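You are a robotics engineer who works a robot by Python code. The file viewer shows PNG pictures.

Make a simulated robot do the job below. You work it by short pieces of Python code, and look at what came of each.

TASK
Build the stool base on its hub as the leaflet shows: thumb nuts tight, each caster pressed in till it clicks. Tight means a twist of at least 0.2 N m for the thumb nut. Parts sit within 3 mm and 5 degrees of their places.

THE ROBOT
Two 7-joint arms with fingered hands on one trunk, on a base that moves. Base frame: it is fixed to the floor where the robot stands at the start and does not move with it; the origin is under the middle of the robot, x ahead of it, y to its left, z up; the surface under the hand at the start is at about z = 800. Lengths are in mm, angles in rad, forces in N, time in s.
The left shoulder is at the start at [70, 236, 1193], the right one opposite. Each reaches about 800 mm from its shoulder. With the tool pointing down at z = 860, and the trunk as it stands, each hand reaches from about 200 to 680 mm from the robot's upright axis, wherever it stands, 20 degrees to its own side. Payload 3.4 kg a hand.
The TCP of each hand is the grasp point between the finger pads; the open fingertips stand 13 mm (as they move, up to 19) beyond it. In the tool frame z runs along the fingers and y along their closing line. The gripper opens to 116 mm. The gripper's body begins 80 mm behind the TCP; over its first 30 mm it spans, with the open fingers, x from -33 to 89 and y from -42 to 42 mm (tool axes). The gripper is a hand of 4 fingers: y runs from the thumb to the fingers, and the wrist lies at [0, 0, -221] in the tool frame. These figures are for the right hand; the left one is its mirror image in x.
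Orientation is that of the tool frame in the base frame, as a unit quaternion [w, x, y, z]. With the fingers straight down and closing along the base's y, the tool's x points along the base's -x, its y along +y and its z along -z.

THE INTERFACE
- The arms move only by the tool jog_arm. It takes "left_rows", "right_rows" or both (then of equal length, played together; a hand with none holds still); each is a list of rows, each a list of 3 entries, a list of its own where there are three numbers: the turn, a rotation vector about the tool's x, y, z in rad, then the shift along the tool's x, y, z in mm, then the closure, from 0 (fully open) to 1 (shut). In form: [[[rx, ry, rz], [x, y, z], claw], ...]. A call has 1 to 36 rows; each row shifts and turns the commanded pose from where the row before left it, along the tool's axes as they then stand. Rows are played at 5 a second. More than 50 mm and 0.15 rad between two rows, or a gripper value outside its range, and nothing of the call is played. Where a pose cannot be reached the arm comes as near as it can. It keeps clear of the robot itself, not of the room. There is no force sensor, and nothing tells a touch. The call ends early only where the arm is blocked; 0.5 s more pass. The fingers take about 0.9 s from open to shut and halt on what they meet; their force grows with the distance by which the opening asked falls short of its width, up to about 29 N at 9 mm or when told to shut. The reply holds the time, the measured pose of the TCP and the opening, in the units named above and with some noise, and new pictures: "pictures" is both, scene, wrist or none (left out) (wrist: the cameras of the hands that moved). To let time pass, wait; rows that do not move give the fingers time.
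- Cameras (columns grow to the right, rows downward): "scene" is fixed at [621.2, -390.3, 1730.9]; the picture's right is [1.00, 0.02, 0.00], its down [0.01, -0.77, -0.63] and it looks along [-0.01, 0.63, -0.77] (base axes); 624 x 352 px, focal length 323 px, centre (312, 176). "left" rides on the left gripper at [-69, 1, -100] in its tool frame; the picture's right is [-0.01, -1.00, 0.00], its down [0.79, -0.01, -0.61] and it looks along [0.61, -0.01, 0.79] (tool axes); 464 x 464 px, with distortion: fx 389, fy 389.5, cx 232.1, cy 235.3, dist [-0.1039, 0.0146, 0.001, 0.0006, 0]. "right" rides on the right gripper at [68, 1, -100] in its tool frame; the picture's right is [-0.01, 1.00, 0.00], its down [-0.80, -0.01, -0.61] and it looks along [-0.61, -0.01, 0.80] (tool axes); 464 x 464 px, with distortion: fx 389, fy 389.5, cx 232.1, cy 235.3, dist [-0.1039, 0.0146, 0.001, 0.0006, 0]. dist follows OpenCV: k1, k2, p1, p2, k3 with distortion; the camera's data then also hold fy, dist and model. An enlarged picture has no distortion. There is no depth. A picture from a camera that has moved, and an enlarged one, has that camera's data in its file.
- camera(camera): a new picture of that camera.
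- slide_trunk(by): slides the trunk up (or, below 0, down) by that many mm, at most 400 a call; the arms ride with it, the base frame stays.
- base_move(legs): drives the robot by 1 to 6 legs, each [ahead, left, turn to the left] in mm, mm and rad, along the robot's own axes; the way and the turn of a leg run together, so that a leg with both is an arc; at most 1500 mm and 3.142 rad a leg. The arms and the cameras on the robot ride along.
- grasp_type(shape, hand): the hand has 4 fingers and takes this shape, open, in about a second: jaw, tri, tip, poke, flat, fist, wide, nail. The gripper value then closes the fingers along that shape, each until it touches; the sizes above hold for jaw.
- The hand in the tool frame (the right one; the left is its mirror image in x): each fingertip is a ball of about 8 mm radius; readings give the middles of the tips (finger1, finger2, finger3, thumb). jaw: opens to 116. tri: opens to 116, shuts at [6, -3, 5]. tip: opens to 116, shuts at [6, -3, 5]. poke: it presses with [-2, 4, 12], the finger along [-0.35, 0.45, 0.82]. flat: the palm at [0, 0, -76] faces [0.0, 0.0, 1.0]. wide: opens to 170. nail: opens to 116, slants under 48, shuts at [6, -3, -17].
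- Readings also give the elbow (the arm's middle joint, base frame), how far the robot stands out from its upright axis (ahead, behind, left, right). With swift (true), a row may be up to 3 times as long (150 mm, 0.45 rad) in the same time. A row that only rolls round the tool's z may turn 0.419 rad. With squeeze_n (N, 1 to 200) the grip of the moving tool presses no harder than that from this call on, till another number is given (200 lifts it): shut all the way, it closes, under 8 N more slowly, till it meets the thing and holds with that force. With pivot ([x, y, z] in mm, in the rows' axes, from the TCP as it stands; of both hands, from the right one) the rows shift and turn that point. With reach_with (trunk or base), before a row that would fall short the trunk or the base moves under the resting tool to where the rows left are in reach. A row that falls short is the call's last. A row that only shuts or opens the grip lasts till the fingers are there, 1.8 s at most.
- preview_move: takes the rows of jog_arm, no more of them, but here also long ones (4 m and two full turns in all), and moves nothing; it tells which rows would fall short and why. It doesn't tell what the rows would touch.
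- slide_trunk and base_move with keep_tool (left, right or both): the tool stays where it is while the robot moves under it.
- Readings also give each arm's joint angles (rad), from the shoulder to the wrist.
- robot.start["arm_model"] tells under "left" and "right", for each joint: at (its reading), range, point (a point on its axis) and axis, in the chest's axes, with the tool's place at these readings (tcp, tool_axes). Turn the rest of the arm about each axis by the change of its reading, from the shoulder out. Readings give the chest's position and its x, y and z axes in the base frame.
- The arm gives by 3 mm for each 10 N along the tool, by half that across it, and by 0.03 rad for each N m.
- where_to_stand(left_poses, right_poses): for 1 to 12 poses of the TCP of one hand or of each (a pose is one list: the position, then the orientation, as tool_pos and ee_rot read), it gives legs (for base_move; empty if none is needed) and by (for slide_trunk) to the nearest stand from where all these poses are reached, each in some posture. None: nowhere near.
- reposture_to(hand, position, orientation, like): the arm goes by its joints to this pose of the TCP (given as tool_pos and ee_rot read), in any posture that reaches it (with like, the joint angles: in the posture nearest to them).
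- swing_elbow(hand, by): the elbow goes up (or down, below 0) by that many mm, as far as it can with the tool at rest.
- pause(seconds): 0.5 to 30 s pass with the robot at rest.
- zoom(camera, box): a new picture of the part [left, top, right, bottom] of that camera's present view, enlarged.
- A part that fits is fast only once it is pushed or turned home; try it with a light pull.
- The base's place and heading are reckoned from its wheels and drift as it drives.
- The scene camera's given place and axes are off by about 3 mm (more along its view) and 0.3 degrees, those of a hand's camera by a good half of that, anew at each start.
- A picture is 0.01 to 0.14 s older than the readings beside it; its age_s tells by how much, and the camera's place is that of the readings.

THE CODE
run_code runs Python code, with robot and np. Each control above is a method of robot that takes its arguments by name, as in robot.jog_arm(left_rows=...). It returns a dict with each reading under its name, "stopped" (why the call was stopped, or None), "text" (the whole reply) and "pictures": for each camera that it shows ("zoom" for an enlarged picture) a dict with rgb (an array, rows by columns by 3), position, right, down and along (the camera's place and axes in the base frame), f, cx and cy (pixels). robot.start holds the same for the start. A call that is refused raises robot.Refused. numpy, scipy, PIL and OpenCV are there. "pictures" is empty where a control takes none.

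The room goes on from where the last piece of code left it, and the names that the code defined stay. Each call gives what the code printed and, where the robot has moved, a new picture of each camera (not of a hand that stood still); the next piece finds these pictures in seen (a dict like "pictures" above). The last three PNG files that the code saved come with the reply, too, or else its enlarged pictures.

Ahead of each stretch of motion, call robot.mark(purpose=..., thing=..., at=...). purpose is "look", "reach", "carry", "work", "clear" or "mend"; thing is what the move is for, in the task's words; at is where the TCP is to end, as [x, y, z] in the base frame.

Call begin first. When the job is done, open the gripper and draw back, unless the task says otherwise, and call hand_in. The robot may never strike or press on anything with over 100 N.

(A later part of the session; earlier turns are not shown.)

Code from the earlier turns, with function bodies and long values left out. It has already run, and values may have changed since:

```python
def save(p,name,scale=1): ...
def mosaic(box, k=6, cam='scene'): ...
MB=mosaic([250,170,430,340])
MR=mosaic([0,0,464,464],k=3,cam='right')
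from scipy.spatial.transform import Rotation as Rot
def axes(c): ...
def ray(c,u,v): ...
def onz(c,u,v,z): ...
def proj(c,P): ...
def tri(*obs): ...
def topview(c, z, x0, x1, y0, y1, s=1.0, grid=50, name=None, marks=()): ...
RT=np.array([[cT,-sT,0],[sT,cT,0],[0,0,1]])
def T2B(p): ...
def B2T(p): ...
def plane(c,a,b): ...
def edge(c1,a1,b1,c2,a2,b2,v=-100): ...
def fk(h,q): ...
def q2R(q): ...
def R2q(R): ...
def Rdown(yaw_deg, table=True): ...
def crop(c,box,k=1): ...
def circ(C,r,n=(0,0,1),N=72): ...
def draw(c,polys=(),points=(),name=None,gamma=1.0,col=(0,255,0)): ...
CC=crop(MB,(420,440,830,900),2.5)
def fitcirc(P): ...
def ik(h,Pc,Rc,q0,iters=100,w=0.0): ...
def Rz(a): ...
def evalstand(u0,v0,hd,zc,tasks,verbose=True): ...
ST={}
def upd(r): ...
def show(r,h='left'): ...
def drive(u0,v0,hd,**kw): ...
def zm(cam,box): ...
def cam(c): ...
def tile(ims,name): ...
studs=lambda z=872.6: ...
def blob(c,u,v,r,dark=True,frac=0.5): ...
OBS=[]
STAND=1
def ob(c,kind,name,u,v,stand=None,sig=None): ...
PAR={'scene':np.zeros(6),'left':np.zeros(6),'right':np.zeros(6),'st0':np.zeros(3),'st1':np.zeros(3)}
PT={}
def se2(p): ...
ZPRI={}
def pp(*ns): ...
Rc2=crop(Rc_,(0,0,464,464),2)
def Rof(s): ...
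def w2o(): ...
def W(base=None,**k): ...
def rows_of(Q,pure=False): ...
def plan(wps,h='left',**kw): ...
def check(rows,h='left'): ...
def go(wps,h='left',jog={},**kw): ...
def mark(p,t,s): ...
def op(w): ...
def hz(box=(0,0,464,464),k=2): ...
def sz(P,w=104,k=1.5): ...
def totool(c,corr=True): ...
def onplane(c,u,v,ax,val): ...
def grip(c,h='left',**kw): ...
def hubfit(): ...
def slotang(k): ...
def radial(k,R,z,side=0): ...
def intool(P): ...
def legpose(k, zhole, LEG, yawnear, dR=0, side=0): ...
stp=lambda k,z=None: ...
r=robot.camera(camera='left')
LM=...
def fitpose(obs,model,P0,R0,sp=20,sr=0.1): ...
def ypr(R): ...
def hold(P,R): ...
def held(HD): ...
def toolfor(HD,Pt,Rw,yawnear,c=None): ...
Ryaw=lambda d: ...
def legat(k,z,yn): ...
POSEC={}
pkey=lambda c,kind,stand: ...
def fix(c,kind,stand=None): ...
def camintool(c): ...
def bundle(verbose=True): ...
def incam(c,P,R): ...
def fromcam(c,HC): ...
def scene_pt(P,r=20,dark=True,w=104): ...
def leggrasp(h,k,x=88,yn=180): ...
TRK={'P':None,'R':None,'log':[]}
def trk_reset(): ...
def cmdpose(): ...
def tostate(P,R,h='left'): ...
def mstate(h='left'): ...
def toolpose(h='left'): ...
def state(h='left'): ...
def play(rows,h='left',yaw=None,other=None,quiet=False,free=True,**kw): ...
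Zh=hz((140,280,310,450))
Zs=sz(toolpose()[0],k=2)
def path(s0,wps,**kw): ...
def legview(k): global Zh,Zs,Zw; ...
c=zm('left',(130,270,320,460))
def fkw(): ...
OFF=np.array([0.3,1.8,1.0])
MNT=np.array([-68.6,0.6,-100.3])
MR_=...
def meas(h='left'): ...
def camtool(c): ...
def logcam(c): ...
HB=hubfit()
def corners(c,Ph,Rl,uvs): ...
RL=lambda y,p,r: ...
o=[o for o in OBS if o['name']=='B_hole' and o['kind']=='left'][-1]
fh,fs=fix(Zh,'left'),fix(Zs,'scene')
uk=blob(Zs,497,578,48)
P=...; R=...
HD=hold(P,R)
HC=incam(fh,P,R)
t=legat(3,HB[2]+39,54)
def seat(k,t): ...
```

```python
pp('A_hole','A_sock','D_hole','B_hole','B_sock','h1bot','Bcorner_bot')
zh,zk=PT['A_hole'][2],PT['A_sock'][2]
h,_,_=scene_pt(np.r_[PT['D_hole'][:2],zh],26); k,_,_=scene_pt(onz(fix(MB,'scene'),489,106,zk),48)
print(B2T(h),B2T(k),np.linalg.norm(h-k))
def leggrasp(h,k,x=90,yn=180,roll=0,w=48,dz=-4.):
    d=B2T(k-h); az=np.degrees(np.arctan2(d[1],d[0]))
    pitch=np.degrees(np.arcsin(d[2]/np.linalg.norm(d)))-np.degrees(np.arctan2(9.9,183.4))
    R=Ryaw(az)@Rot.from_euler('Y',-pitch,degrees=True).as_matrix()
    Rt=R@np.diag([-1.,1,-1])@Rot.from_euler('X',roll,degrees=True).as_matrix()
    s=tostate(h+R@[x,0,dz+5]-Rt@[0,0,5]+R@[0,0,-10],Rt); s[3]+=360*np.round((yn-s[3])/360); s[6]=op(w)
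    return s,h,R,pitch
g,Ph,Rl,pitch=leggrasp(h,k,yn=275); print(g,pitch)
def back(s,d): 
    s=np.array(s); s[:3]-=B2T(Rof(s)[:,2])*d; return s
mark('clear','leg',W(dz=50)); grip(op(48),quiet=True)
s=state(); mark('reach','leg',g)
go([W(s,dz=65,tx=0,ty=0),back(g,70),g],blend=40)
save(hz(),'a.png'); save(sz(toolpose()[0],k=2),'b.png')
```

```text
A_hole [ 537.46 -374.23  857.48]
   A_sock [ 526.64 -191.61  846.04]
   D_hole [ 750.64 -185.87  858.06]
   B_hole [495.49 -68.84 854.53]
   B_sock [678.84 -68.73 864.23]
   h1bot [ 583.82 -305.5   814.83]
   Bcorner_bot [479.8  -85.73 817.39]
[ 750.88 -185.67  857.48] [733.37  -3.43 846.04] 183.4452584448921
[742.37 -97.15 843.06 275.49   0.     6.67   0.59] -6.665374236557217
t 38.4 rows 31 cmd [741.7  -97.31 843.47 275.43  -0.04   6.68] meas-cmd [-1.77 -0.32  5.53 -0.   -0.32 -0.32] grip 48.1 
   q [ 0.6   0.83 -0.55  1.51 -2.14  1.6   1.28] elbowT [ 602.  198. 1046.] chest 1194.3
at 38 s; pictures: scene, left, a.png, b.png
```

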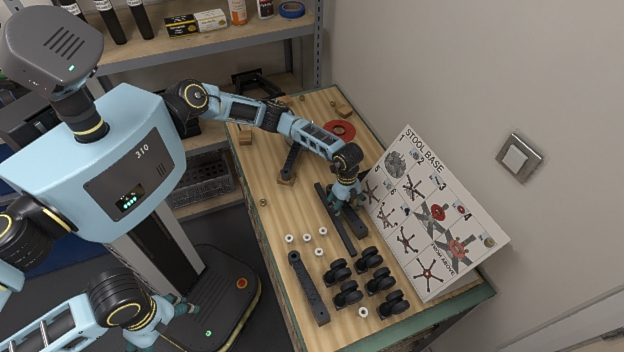

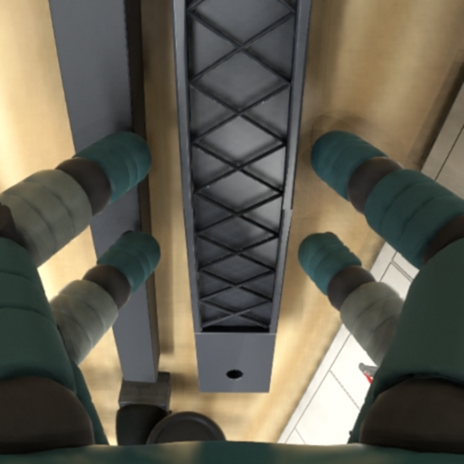

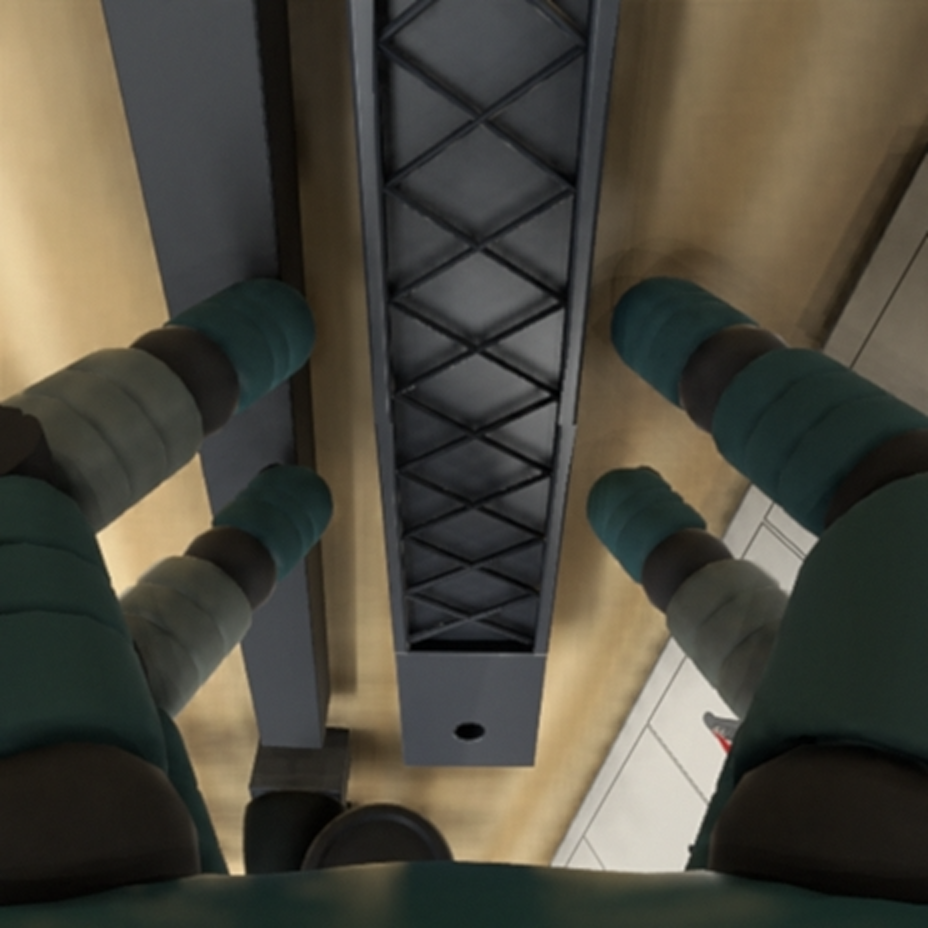

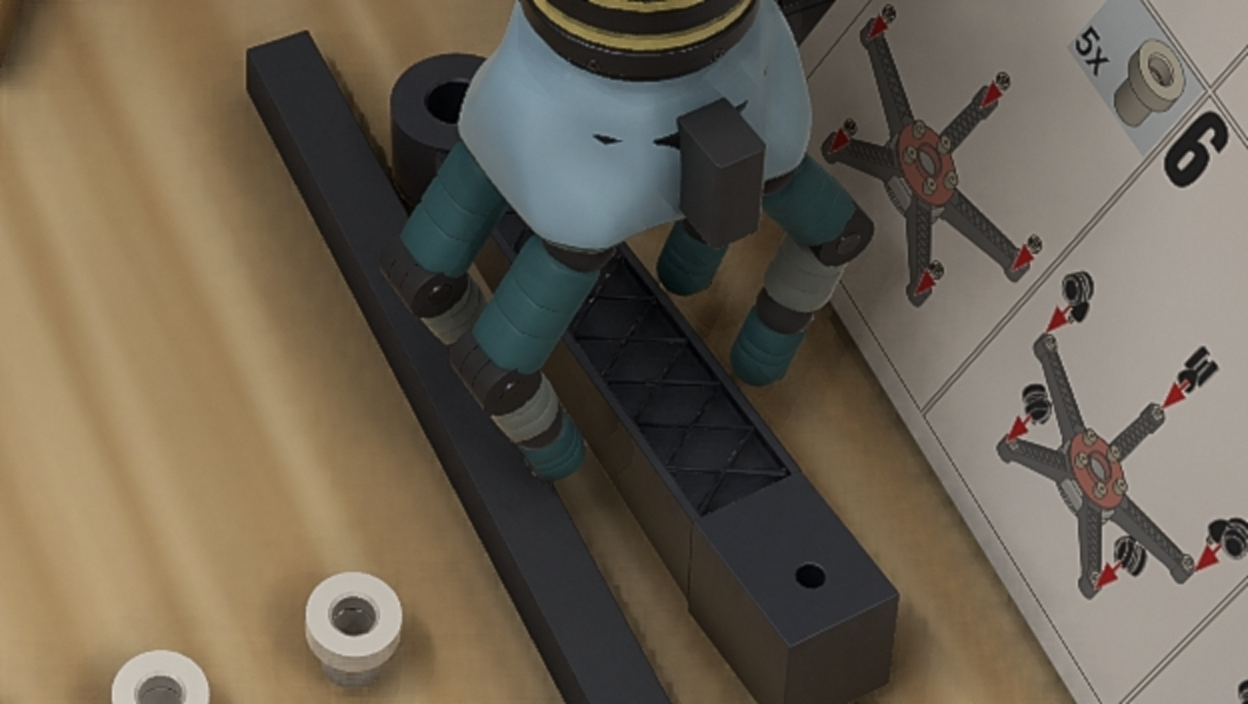

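```python
TRK['log'].pop(); s=state(); print(s)
Q=np.array([s,W(s,dz=4,du=1,c=op(38)),W(s,dz=3,du=1,c=op(36)),W(s,dz=1,du=1,c=op(36))])
play(rows_of(Q)); grip(1.0); print(ST['left_fingertips'])
Zh=hz((130,270,320,460)); save(Zh,'a.png'); logcam(Zh)
Zs=sz(toolpose()[0],k=2); save(Zs,'b.png')
```

```text
[742.37 -97.15 843.06 275.49   0.     6.67   0.59]
t 39.6 rows 3 cmd [742.55 -97.35 844.49 275.4   -0.05   6.69] meas-cmd [-1.86 -0.27  5.41 -0.1  -0.77 -0.46] grip 37.7 
   q [ 0.6   0.83 -0.55  1.51 -2.13  1.6   1.28] elbowT [ 603.  197. 1049.] chest 1194.1
t 40.4 rows 1 cmd [742.55 -97.35 844.49 275.4   -0.05   6.69] meas-cmd [-1.55 -0.3   4.91 -0.09 -0.63 -0.67] grip 34.7 
   q [ 0.61  0.83 -0.55  1.5  -2.14  1.6   1.28] elbowT [ 603.  197. 1049.] chest 1194.0
[[-19.2, 30.8, 3.8], [19.2, 24.8, 4.4], [18.6, -23.8, 5.7], [-18.8, -23.3, 3.7]]
at 40 s; pictures: scene, left, a.png, b.png
```

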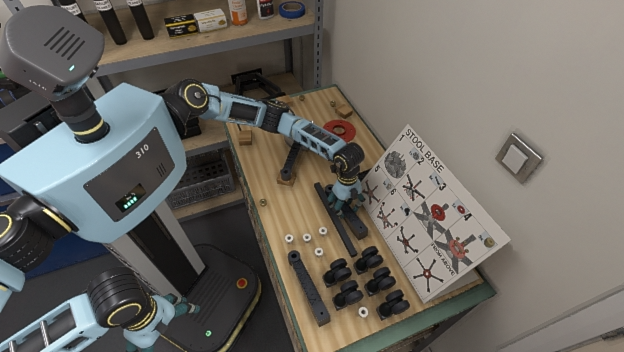

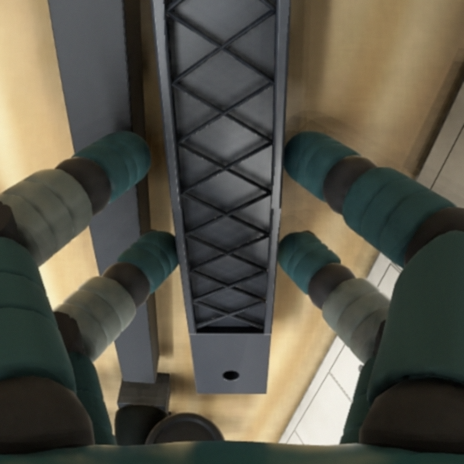

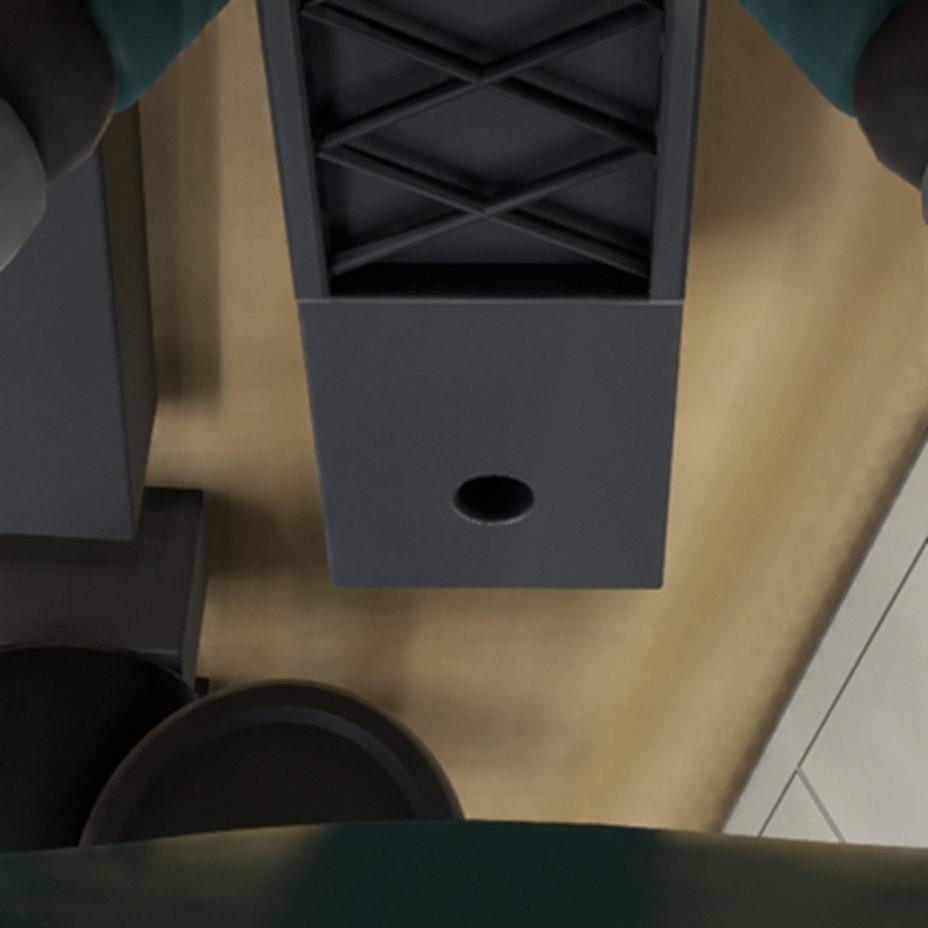

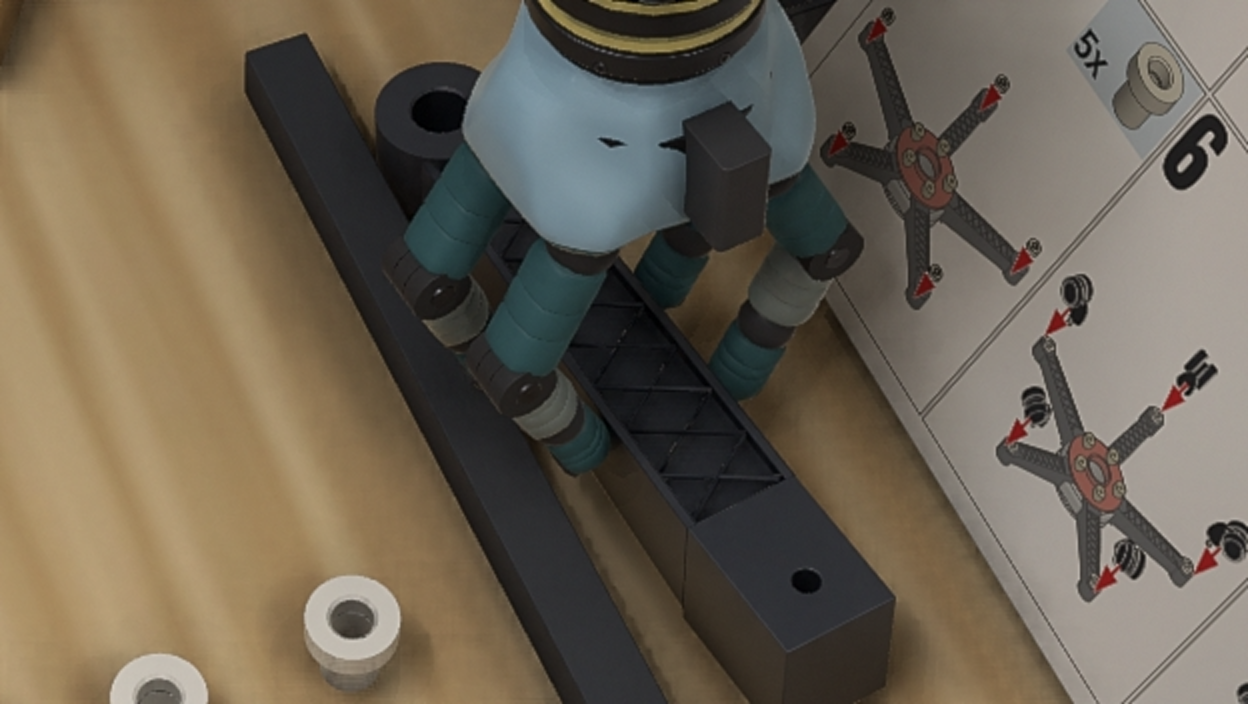

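```python
TRK['log'].pop(); TRK['log'].pop(); s=state(); print(s)
mark('mend','leg',W(s,du=4))
c36=op(37)
Q=np.array([s,W(s,dz=4,c=c36),W(s,dz=7.5,c=c36),W(s,dz=7.5,du=2,c=c36),W(s,dz=7,du=4,c=c36),W(s,dz=3,du=4,c=c36),W(s,dz=-0.5,du=4,c=c36)])
play(rows_of(Q),free=False); print(ST['left_fingertips'])
if (mstate()-state())[2]<2.5:
    grip(1.0); print(ST['left_fingertips'])
Zh=hz((130,270,320,460)); save(Zh,'a.png')
Zs=sz(toolpose()[0],k=2); save(Zs,'b.png')
```

```text
[743.37 -97.15 844.06 275.49   0.     6.67   1.  ]
t 42.3 rows 6 cmd [747.37 -97.15 843.56 275.49   0.     6.67] meas-cmd [-2.67 -2.51  7.54  0.09 -0.53 -0.36] grip 36.2 
   q [ 0.61  0.83 -0.55  1.5  -2.14  1.6   1.27] elbowT [ 604.  195. 1046.] chest 1194.1
[[-19.2, 30.8, 3.8], [19.3, 25.9, 5.3], [19.4, -25.2, 5.1], [-19.3, -23.1, 3.2]]
at 42 s; pictures: scene, left, a.png, b.png
```

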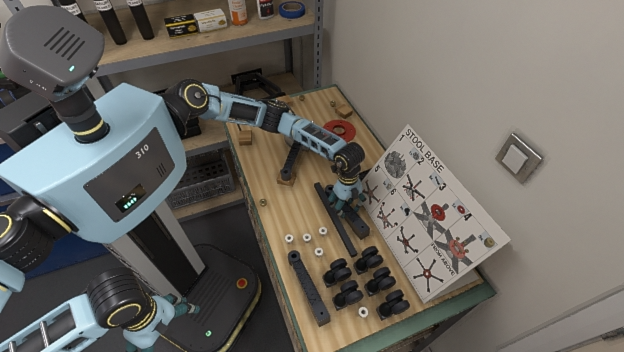

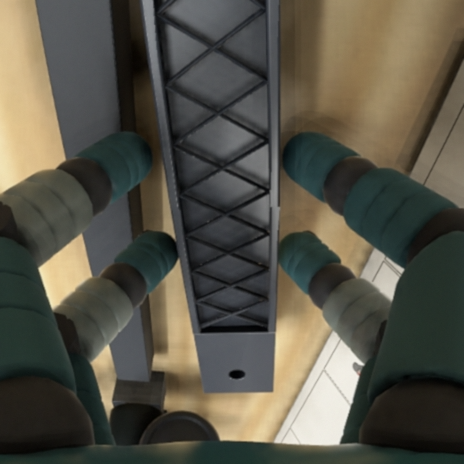

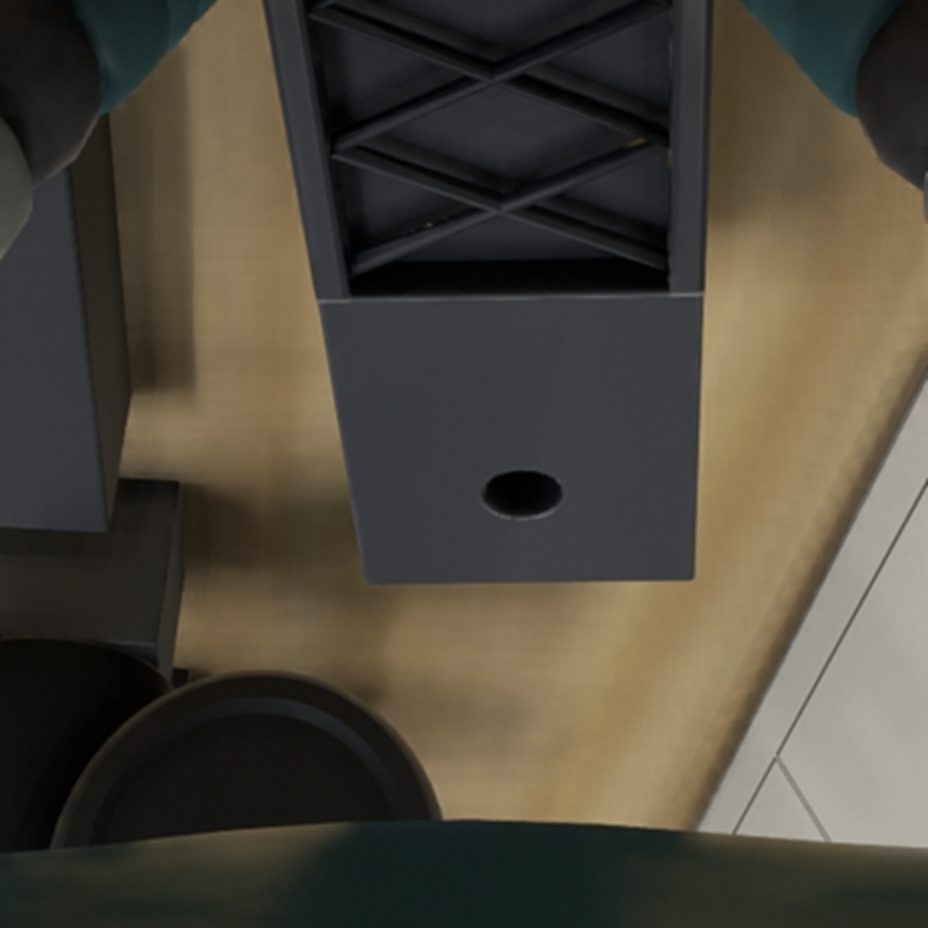

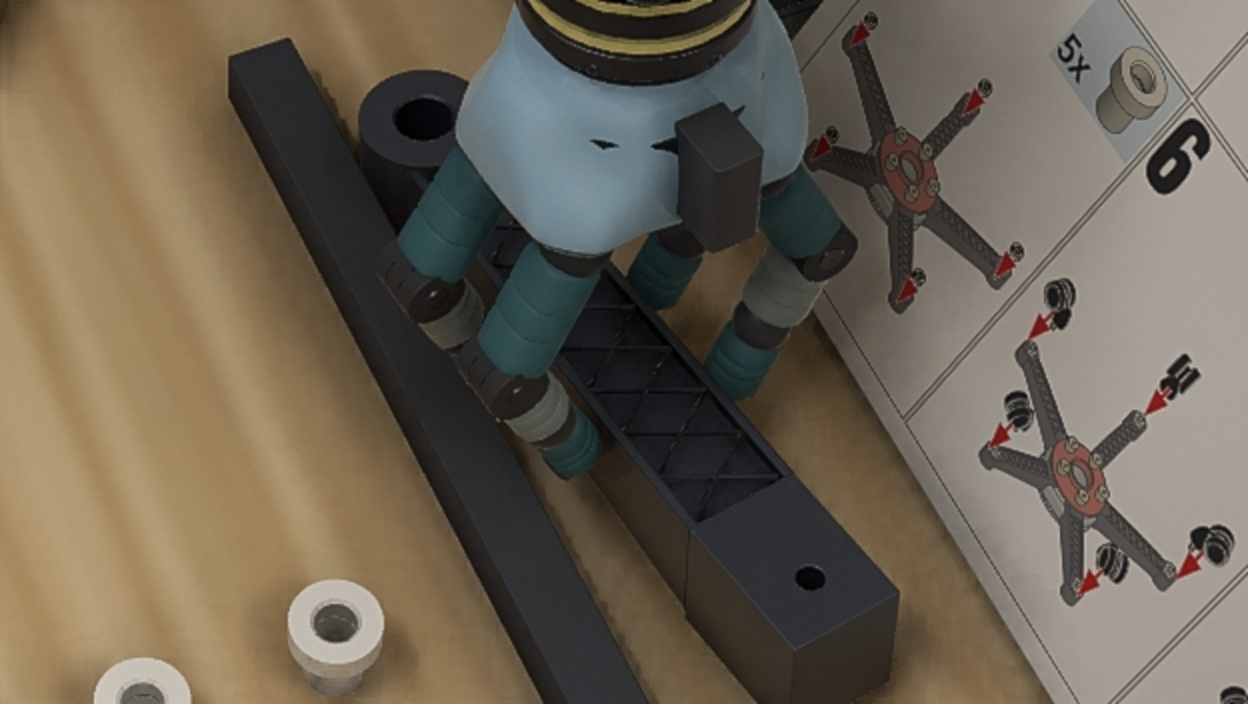

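```python
Zf=hz((40,60,240,260)); f=fix(Zf,'left'); print('cam tool',tostate(*camtool(Zf)),'meas',mstate(),'cmd',state())
P,R=camtool(Zf); print('tips',[B2T(P+R@np.array(p)) for p in ST['left_fingertips']])
fs=fix(Zs,'scene'); print('bar top corners',B2T(onz(fs,229,57,834.6)),B2T(onz(fs,290,38,834.6)),B2T(onz(fs,648,700,834.6)),B2T(PT['bar_top']))
fh=fix(Zh,'left'); print('hole',B2T(tri((fh,523,494),(fs,810,578))[0]))
draw(f,points=[P+R@np.array(p) for p in ST['left_fingertips']],name='a.png',gamma=0.7)
p,Rf=fkw(); print('fk',tostate(p+OFF,Rf))
print(r['text'] if False else ST['t'])
```

```text
cam tool [743.65 -98.63 850.31 275.47  -0.54   6.29   0.68] meas [744.71 -99.67 851.1  275.57  -0.53   6.31   0.68] cmd [747.37 -97.15 843.56 275.49   0.     6.67   0.68]
tips [array([711.15, -82.98, 844.72]), array([ 719.72, -120.77,  847.4 ]), array([ 770.59, -115.98,  847.13]), array([764.8 , -77.69, 844.8 ])]
bar top corners [688.61  45.14 834.6 ] [707.99  44.93 834.6 ] [ 708.92 -191.48  834.6 ] [ 708.52 -249.48  834.15]
hole [ 755.61 -186.19  857.96]
fk [742.34 -97.73 852.9  275.42  -0.37   6.33   0.68]
42.3
at 42 s; pictures: a.png
```

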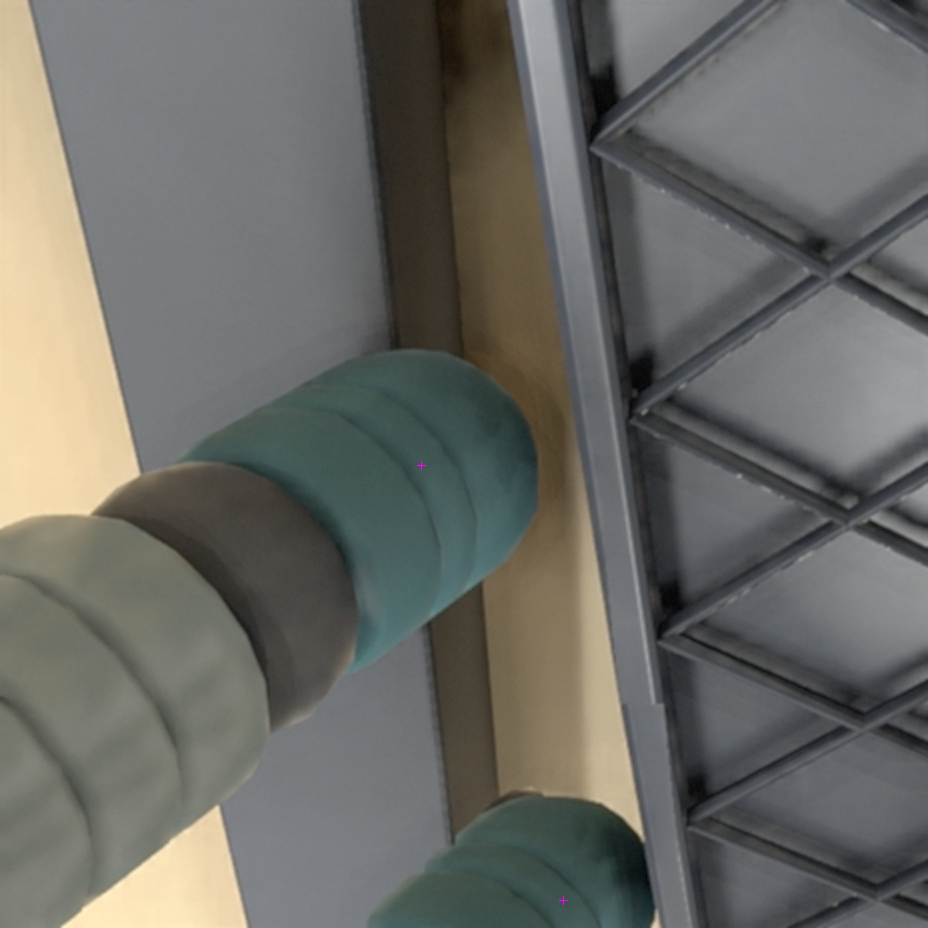

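```python
s=state()
b=W(s,u=742.5,v=-99,yaw=277.0)
Q=np.array([s,W(s,z=850,du=-2,c=op(50)),W(b,z=856,c=op(50)),W(b,z=856,c=op(50))])
play(rows_of(Q),free=False); print(ST['left_fingertips'])
s=state()
Q=np.array([s,W(b,z=855,c=op(37)),W(b,z=854,c=op(37)),W(b,z=852,du=1,c=op(37)),W(b,z=851.5,du=4,c=op(37)),W(b,z=851,du=8,c=op(37)),W(b,z=848,du=9,c=op(37)),W(b,z=844.5,du=9,c=op(37))])
if abs((mstate()-state())[2])<2.5:
    play(rows_of(Q),free=False); print(ST['left_fingertips'])
    if (mstate()-state())[2]<2.5: grip(1.0); print(ST['left_fingertips'])
Zh=hz((130,270,320,460)); save(Zh,'a.png')
Zs=sz(toolpose()[0],k=2); save(Zs,'b.png')
```

```text
t 43.3 rows 3 cmd [742.5  -99.   856.   277.     0.     6.67] meas-cmd [-0.93 -0.63  0.8   0.06  0.39 -0.01] grip 48.9 
   q [ 0.6   0.84 -0.55  1.55 -2.15  1.61  1.33] elbowT [ 603.  199. 1048.] chest 1193.1
[[-19.7, 32.1, 5.6], [19.2, 33.0, 4.8], [18.3, -32.1, 4.8], [-19.0, -32.8, 5.2]]
t 45.1 rows 7 cmd [751.5  -99.   844.5  277.     0.     6.67] meas-cmd [-0.5  -1.72 -1.   -0.05  0.24 -0.06] grip 38.7 
   q [ 0.61  0.82 -0.56  1.48 -2.15  1.58  1.29] elbowT [ 603.  193. 1047.] chest 1193.2
[[-19.3, 26.2, 5.1], [19.4, 27.1, 5.3], [19.0, -27.1, 4.4], [-18.9, -26.6, 3.3]]
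t 46.2 rows 1 cmd [751.5  -99.   844.5  277.     0.     6.67] meas-cmd [-0.53 -2.04 -2.2  -0.05  0.18 -0.15] grip 29.2 
   q [ 0.61  0.82 -0.56  1.48 -2.15  1.57  1.29] elbowT [ 603.  195. 1046.] chest 1193.1
[[-19.5, 21.8, 4.8], [19.6, 24.5, 4.6], [19.2, -19.0, 3.9], [-19.5, -20.1, 3.1]]
at 46 s; pictures: scene, left, a.png, b.png
```

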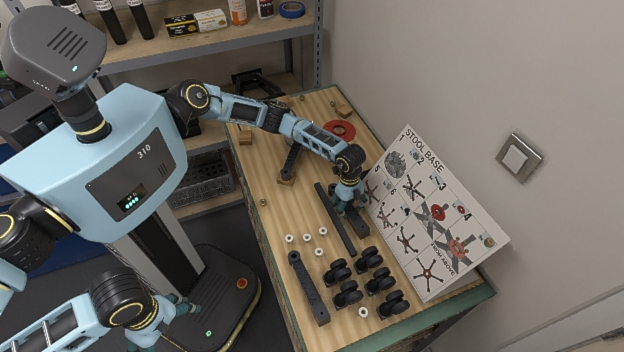

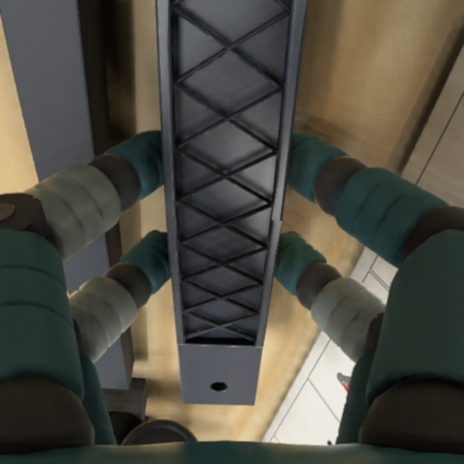

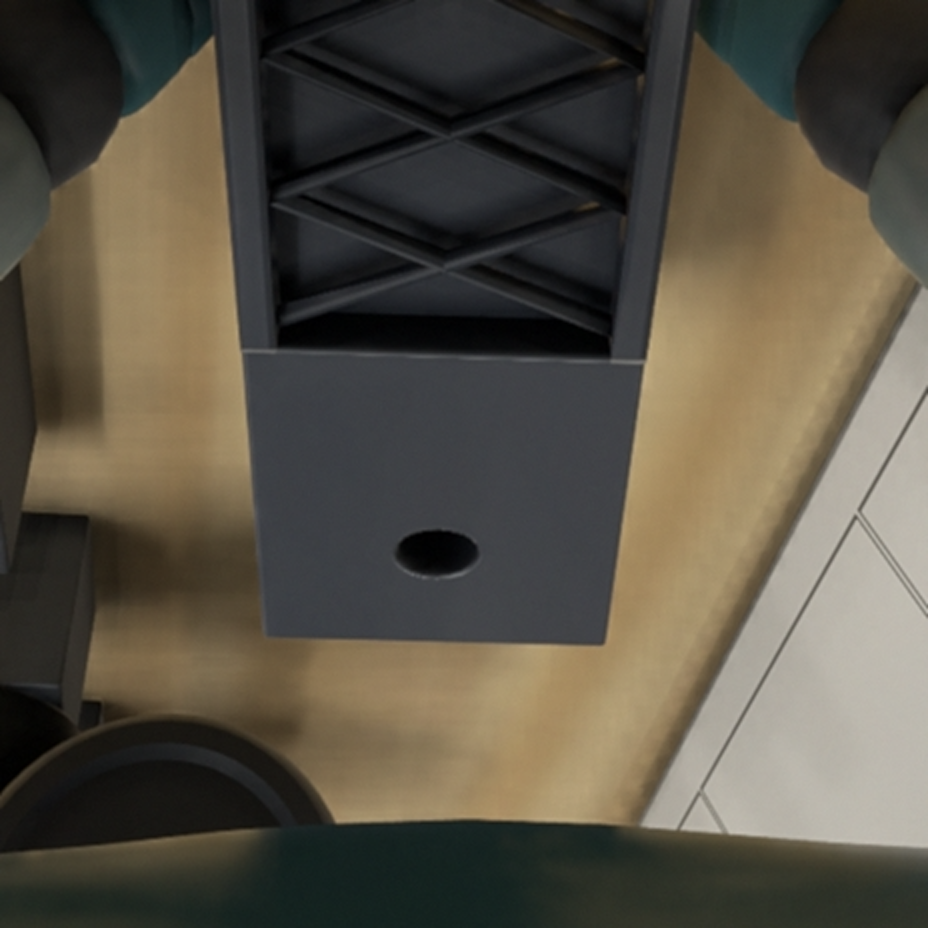

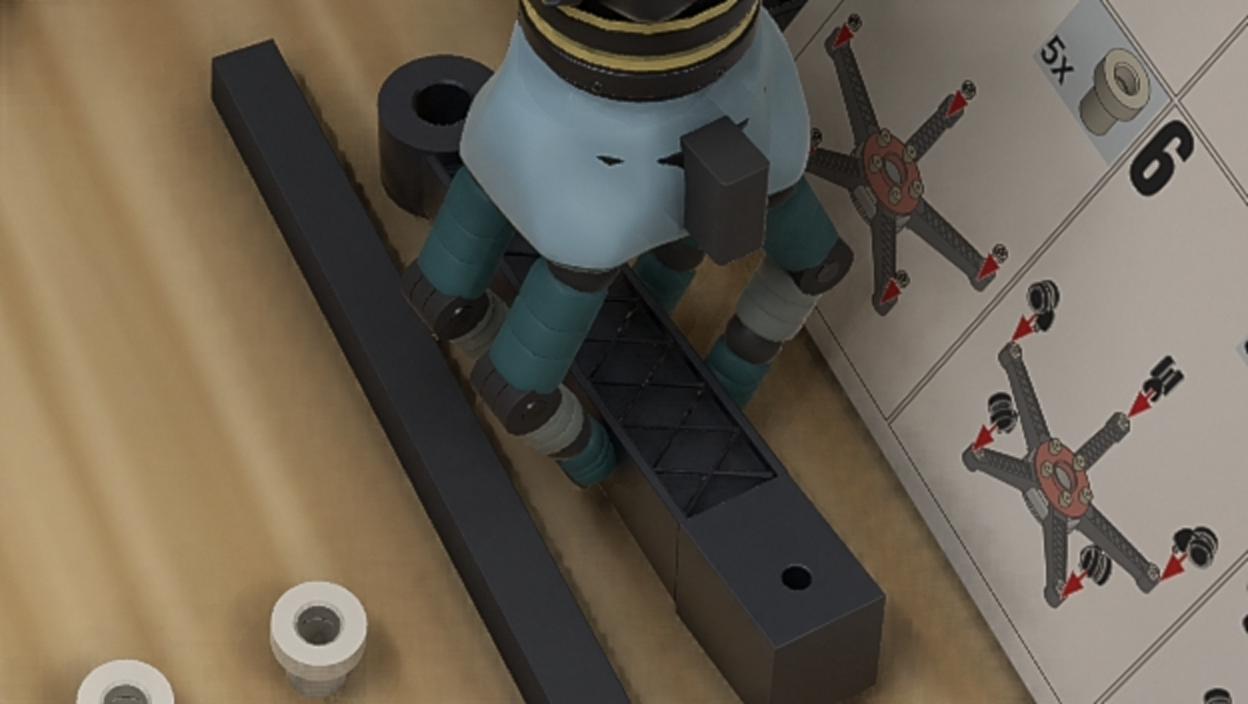

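```python
TRK['log'].append((TRK['P'].copy(),TRK['R'].copy(),*meas())); logcam(Zh)
fh,fs=fix(Zh,'left'),fix(Zs,'scene'); us=blob(Zs,796,578,26)
P,R=fitpose([(fh,'hole',437,554),(fh,'c1',265,636),(fh,'c2',605,644),(fh,'r1',243,350),(fh,'r2',645,361),(fs,'hole',*us),(fs,'sock',442,103),(fs,'c1',776,648),(fs,'c2',885,595)],LM,Ph,Rl)
print(B2T(P),ypr(R)); HD=hold(P,R); print(HD[0])
t=legat(1,HB[2]+39+5,198); print(t)
s=state(); mark('carry','leg',legat(1,861,198))
go([W(s,z=t[2]+20),W(t,dz=20),t],blend=40)
legview(1)
```

```text
fit resid [1.1 0.2 0.6 1.2 1.1 0.4 0.7 1.1 0.9]
[ 756.64 -186.07  858.53] [95.17  6.87 -0.48]
[87.86  5.17 -4.49]
[876.49 337.93 916.95 200.02  -0.23  -0.28   1.  ]
t 50.0 rows 16 cmd [876.61 337.73 916.68 199.99  -0.24  -0.23] meas-cmd [-0.19 -0.65 -0.38 -0.17 -0.17  0.32] grip 29.2 
   q [ 0.28  1.78 -0.86  1.03 -1.07  1.21 -1.11] elbowT [ 584.  344. 1236.] chest 1192.0
at 50 s; pictures: scene, left, a.png, b.png
```

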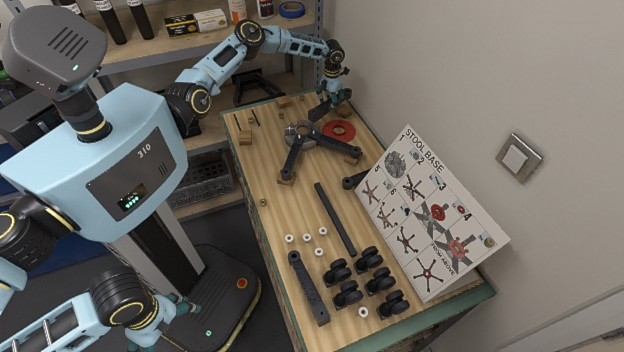

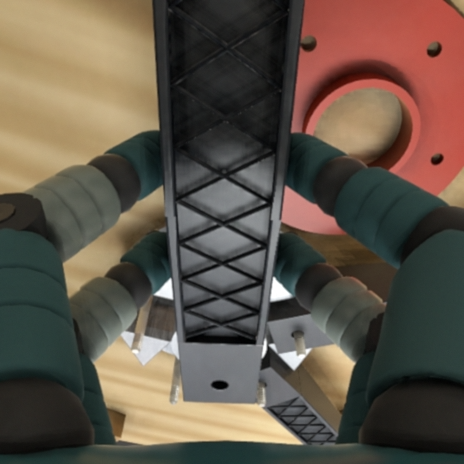

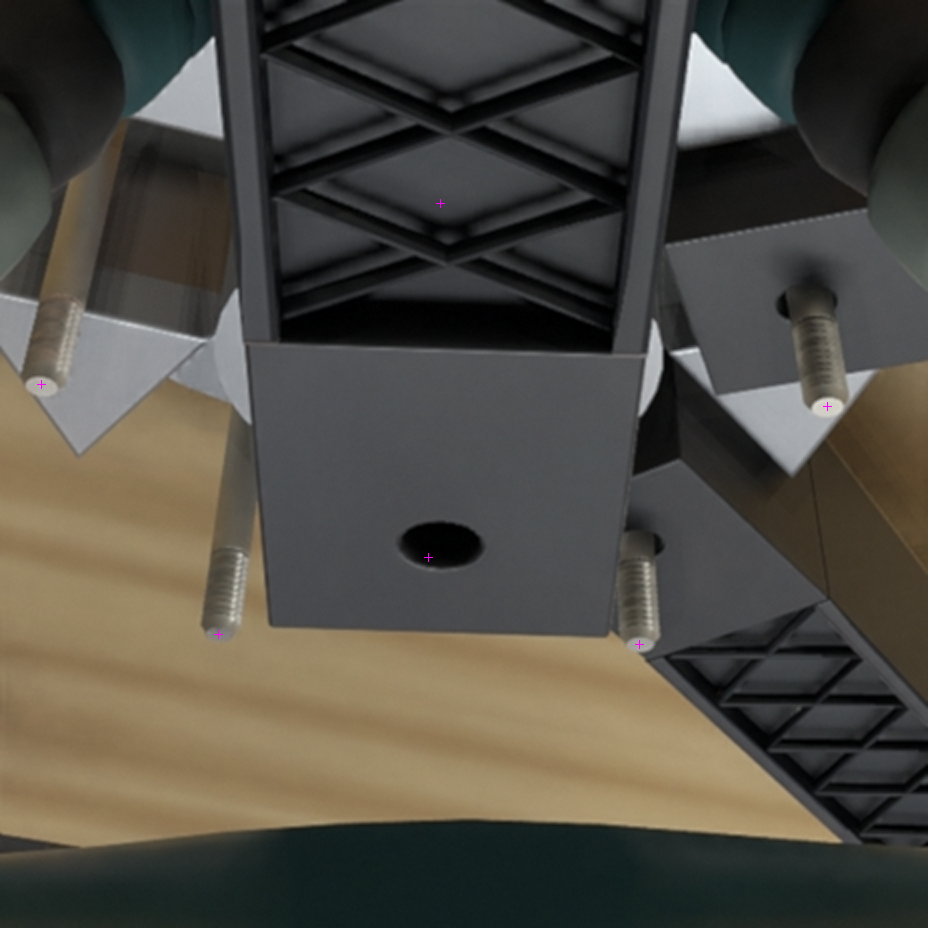

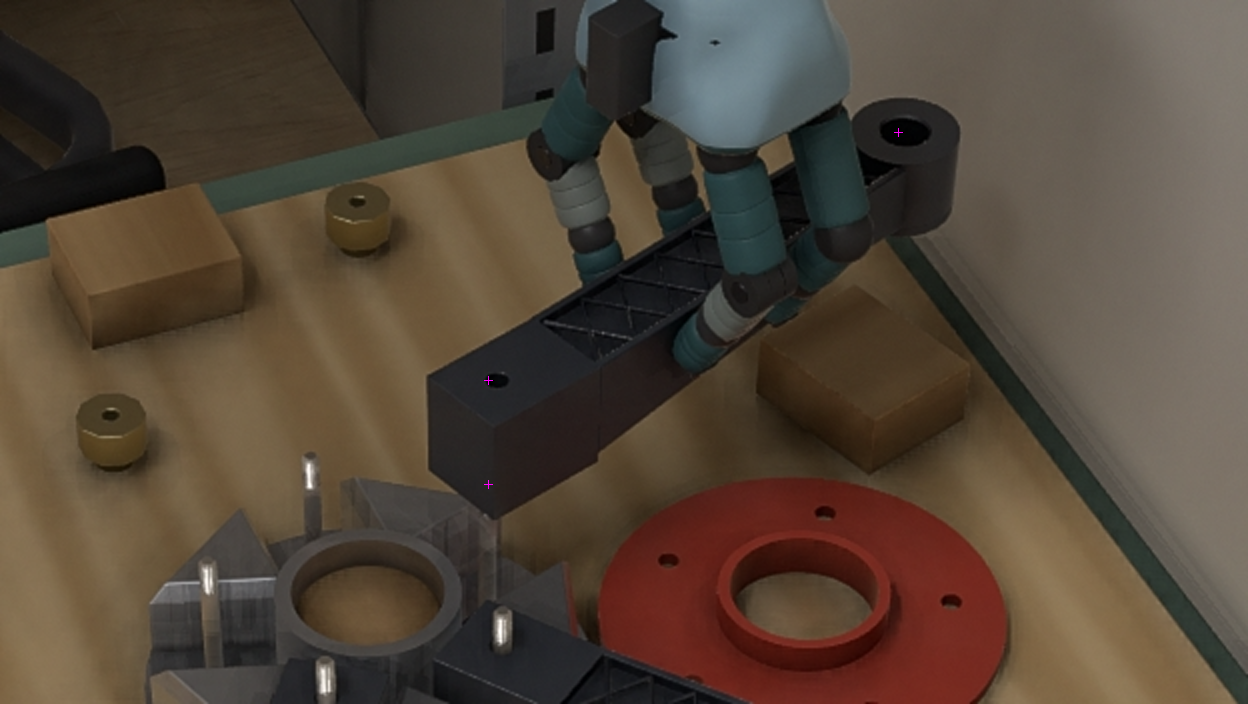

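```python
for n,uv in [('stud5',(41,385)),('stud2',(827,406)),('stud4',(219,632)),('stud3',(640,645))]: ob(Zh,'left',n,*uv)
Zp=hz((290,20,464,194)); f0=fix(seen['left'],'left')
for n,uv,us_ in [('Q1',(434,49),(951,601)),('Q2',(437,159),None),('Q0',(309,43),(825,513))]:
    if n!='Q0': ob(Zp,'left',n,*blob(Zp,*proj(fix(Zp,'left'),onz(f0,*uv,818.5)),62))
    if us_: ob(Zs,'scene',n,*blob(Zs,*us_,18),sig=0.0003)
ZPRI['Q2']=(818.5,0.5); ZPRI['Q0']=(818.5,0.5)
us=blob(Zs,496,380,20); uk=blob(Zs,905,131,42)
bundle(); HB=hubfit(); logcam(Zh); pp('Q0','Q1','Q2')
fh,fs=fix(Zh,'left'),fix(Zs,'scene')
P,R=fitpose([(fh,'hole',441,545),(fh,'c1',269,625),(fh,'c2',609,637),(fh,'r1',245,342),(fh,'r2',647,354),(fs,'hole',*us),(fs,'sock',*uk),(fs,'c1',428,377),(fs,'c2',493,426),(fs,'b2',494,520)],LM,*held(HD))
print(B2T(P),ypr(R),slotang(1),'bottom',B2T(P+R@[0,0,-39]),'stud',radial(1,HB[4],HB[2]))
HD=hold(P,R); HC=incam(fh,P,R)
t=legat(1,HB[2]+39+1,198); print(t-state())
def seat(k,t):
    u0=blob(hz((130,270,320,460)),*proj(fix(Zh,'left'),fromcam(fix(Zh,'left'),HC)[0]),60)
    s=state(); Q=np.array([s,W(t,dz=(s[2]-t[2])*0.4),t,W(t,dz=-3),W(t,dz=-9)])
    play(rows_of(Q),free=False)
    u1=blob(hz((130,270,320,460)),*u0,60); print('hole in picture',u0,u1)
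    if np.hypot(u1[0]-u0[0],u1[1]-u0[1])>12: print('NOT ENTERED'); return False
    go(W(t,dz=-(HB[2]+40-861.0)),vmax=12,acc=8,jog=dict(free=False)); return True
if np.linalg.norm((t-state())[:2])<3.5: seat(1,t)
legview(1)
```

```text
rms mm 0.23 worst [('N2', 'scene', 0.87), ('Br2L', 'scene', 0.83), ('Bcorner_top', 'scene', 0.65)]
hub [742.78 296.38 877.11  18.26  51.95] rms 0.15952283601222542
   Q0 [922.28 316.71 818.5 ]
   Q1 [942.01 257.51 819.93]
   Q2 [893.46 219.07 818.5 ]
  fit resid [0.7 0.5 0.1 1.  0.2 0.7 0.8 2.2 0.1 0.6]
[794.56 311.92 920.69] [18.38  0.02 -0.5 ] 18.258415206076975 bottom [794.65 311.59 881.69] stud [792.12 312.66 877.11]
[-2.39  0.6  -3.56 -0.12 -0.5  -0.03  0.  ]
t 51.8 rows 4 cmd [874.36 338.21 903.93 199.85  -0.74  -0.23] meas-cmd [ 0.31 -0.39  1.07  0.12  0.1  -0.02] grip 29.2 
   q [ 0.27  1.78 -0.89  1.06 -1.07  1.17 -1.1 ] elbowT [ 586.  342. 1234.] chest 1192.0
hole in picture (441.0417316017316, 544.0730735930736) (441.25938824075683, 544.0372627546578)
t 53.3 rows 5 cmd [874.36 338.21 856.82 199.85  -0.74  -0.23] meas-cmd [-0.77  0.4   3.08  0.12  0.1  -0.02] grip 29.8 
   q [ 0.25  1.68 -0.9   0.99 -1.1   1.11 -1.11] elbowT [ 591.  339. 1205.] chest 1192.0
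at 53 s; pictures: scene, left, a.png, b.png
```

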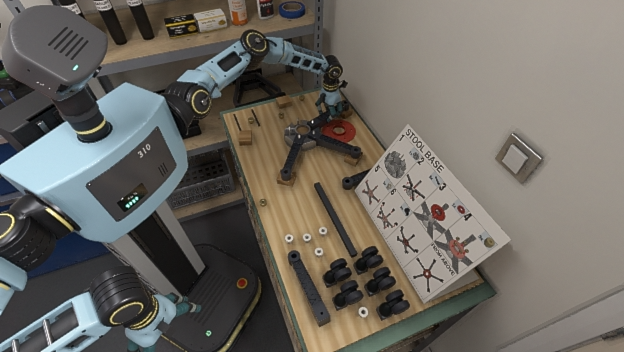

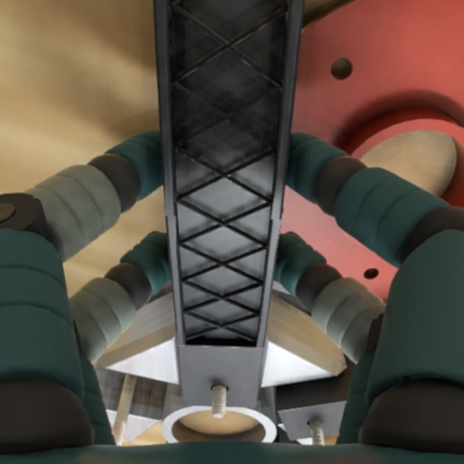

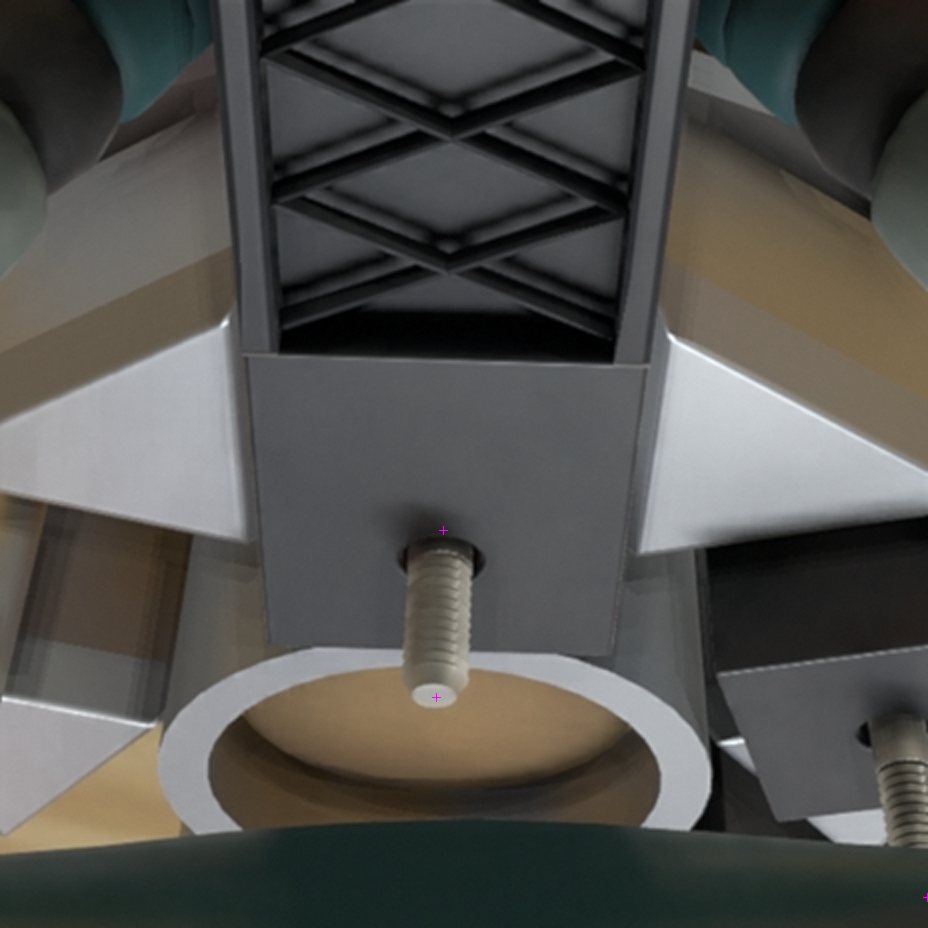

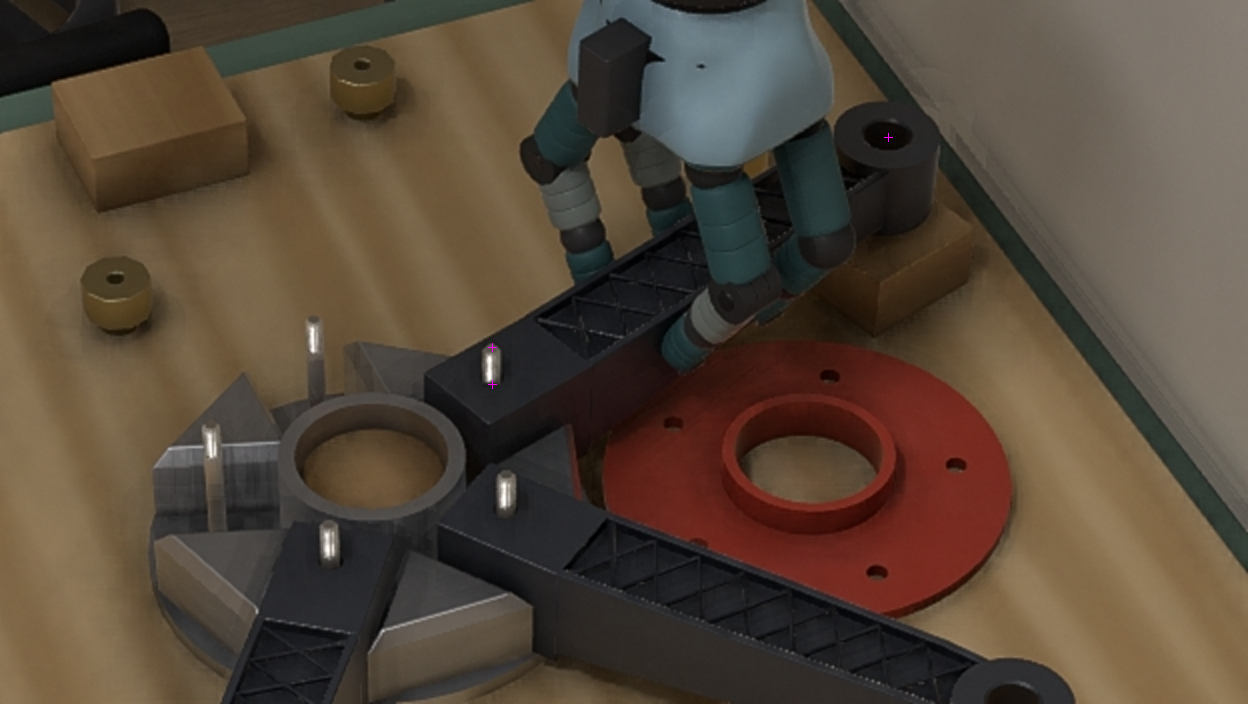

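```python
fC=fix(CC,'scene'); fR=fix(Rc2,'right',1); fM=fix(MR,'right',0)
for uv in [(103,671),(252,610),(255,1016),(410,950),(571,479),(714,420),(740,805),(884,741)]: print(uv,B2T(onz(fC,*uv,815)))
print('R',[B2T(onz(fR,*uv,815)) for uv in [(260,124),(359,22),(457,110),(68,326),(153,237),(248,307),(651,283),(445,460),(187,680)]])
print('holder top',B2T(tri((fC,103,625),(fR,268,172))[0]),B2T(tri((fC,40,478),(fR,371,63))[0]))
def tcam(c): return dict(c,position=B2T(c['position']),right=B2T(c['right']),down=B2T(c['down']),along=B2T(c['along']))
tC,tR=tcam(fC),tcam(fR)
for w in (44,48,52,56): print(w,onplane(tC,367,507,1,-288.5-w/2),onplane(tR,587,235,1,-288.5+w/2))
print('web',B2T(tri((fC,168,408),(fR,425,236))[0]),B2T(tri((fC,187,458),(fR,393,274))[0]))
```

```text
(103, 671) [ 583.9  -305.45  815.  ]
(252, 610) [ 615.21 -305.42  815.  ]
(255, 1016) [ 584.06 -373.92  815.  ]
(410, 950) [ 615.42 -374.03  815.  ]
(571, 479) [ 684.01 -305.3   815.  ]
(714, 420) [ 715.67 -305.19  815.  ]
(740, 805) [ 684.35 -373.55  815.  ]
(884, 741) [ 715.32 -373.22  815.  ]
R [array([ 583.8 , -305.43,  815.  ]), array([ 584.01, -274.31,  815.  ]), array([ 615.54, -274.49,  815.  ]), array([ 584.1, -373.9,  815. ]), array([ 584.03, -342.36,  815.  ]), array([ 614.24, -341.73,  815.  ]), array([ 684.09, -274.67,  815.  ]), array([ 684.35, -342.  ,  815.  ]), array([ 684.3 , -441.47,  815.  ])]
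holder top [ 583.11 -305.56  840.22] [ 583.52 -274.52  838.35]
44 [ 633.39 -310.5   860.39] [ 633.11 -266.5   865.3 ]
48 [ 631.92 -312.5   866.38] [ 627.06 -264.5   875.72]
52 [ 630.44 -314.5   872.38] [ 621.01 -262.5   886.14]
56 [ 628.97 -316.5   878.37] [ 614.96 -260.5   896.56]
web [ 603.28 -285.07  875.61] [ 603.17 -295.01  876.61]
at 53 s; pictures: none, as the robot has not moved
```

```python
h,_,_=scene_pt(PT['A_hole'],26); k,_,_=scene_pt(PT['A_sock'],48); print(B2T(h),B2T(k))
g,Ph,Rl,pitch=leggrasp(h,k,yn=275,roll=10,w=45,dz=-5); print(g,pitch)
mark('clear','leg',W(dz=50)); grip(op(46),quiet=True)
Zr=hz((130,270,320,460))
s=state(); mark('reach','leg',g)
go([W(s,dz=70,tx=0,ty=0),W(g,dz=75),g],blend=40)
tile([Zr['rgb'],hz()['rgb']],'a.png'); save(sz(toolpose()[0],k=2),'b.png'); save(sz(T2B([HB[0]+40,HB[1],860]),k=2),'c.png')
```

```text
[ 537.58 -374.17  857.55] [ 526.79 -191.37  846.13]
[ 531.48 -285.57  842.08  274.55    9.93    6.76    0.61] -6.6588203825636985
t 61.0 rows 23 cmd [ 530.87 -285.46  842.43  274.51    9.91    6.78] meas-cmd [-2.96 -0.05  1.47 -0.06  0.01 -0.15] grip 45.5 
   q [ 1.1   0.33 -1.38  1.46 -2.22  1.52  2.03] elbowT [ 576.   27. 1078.] chest 1194.7
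at 61 s; pictures: scene, left, a.png, b.png, c.png
```

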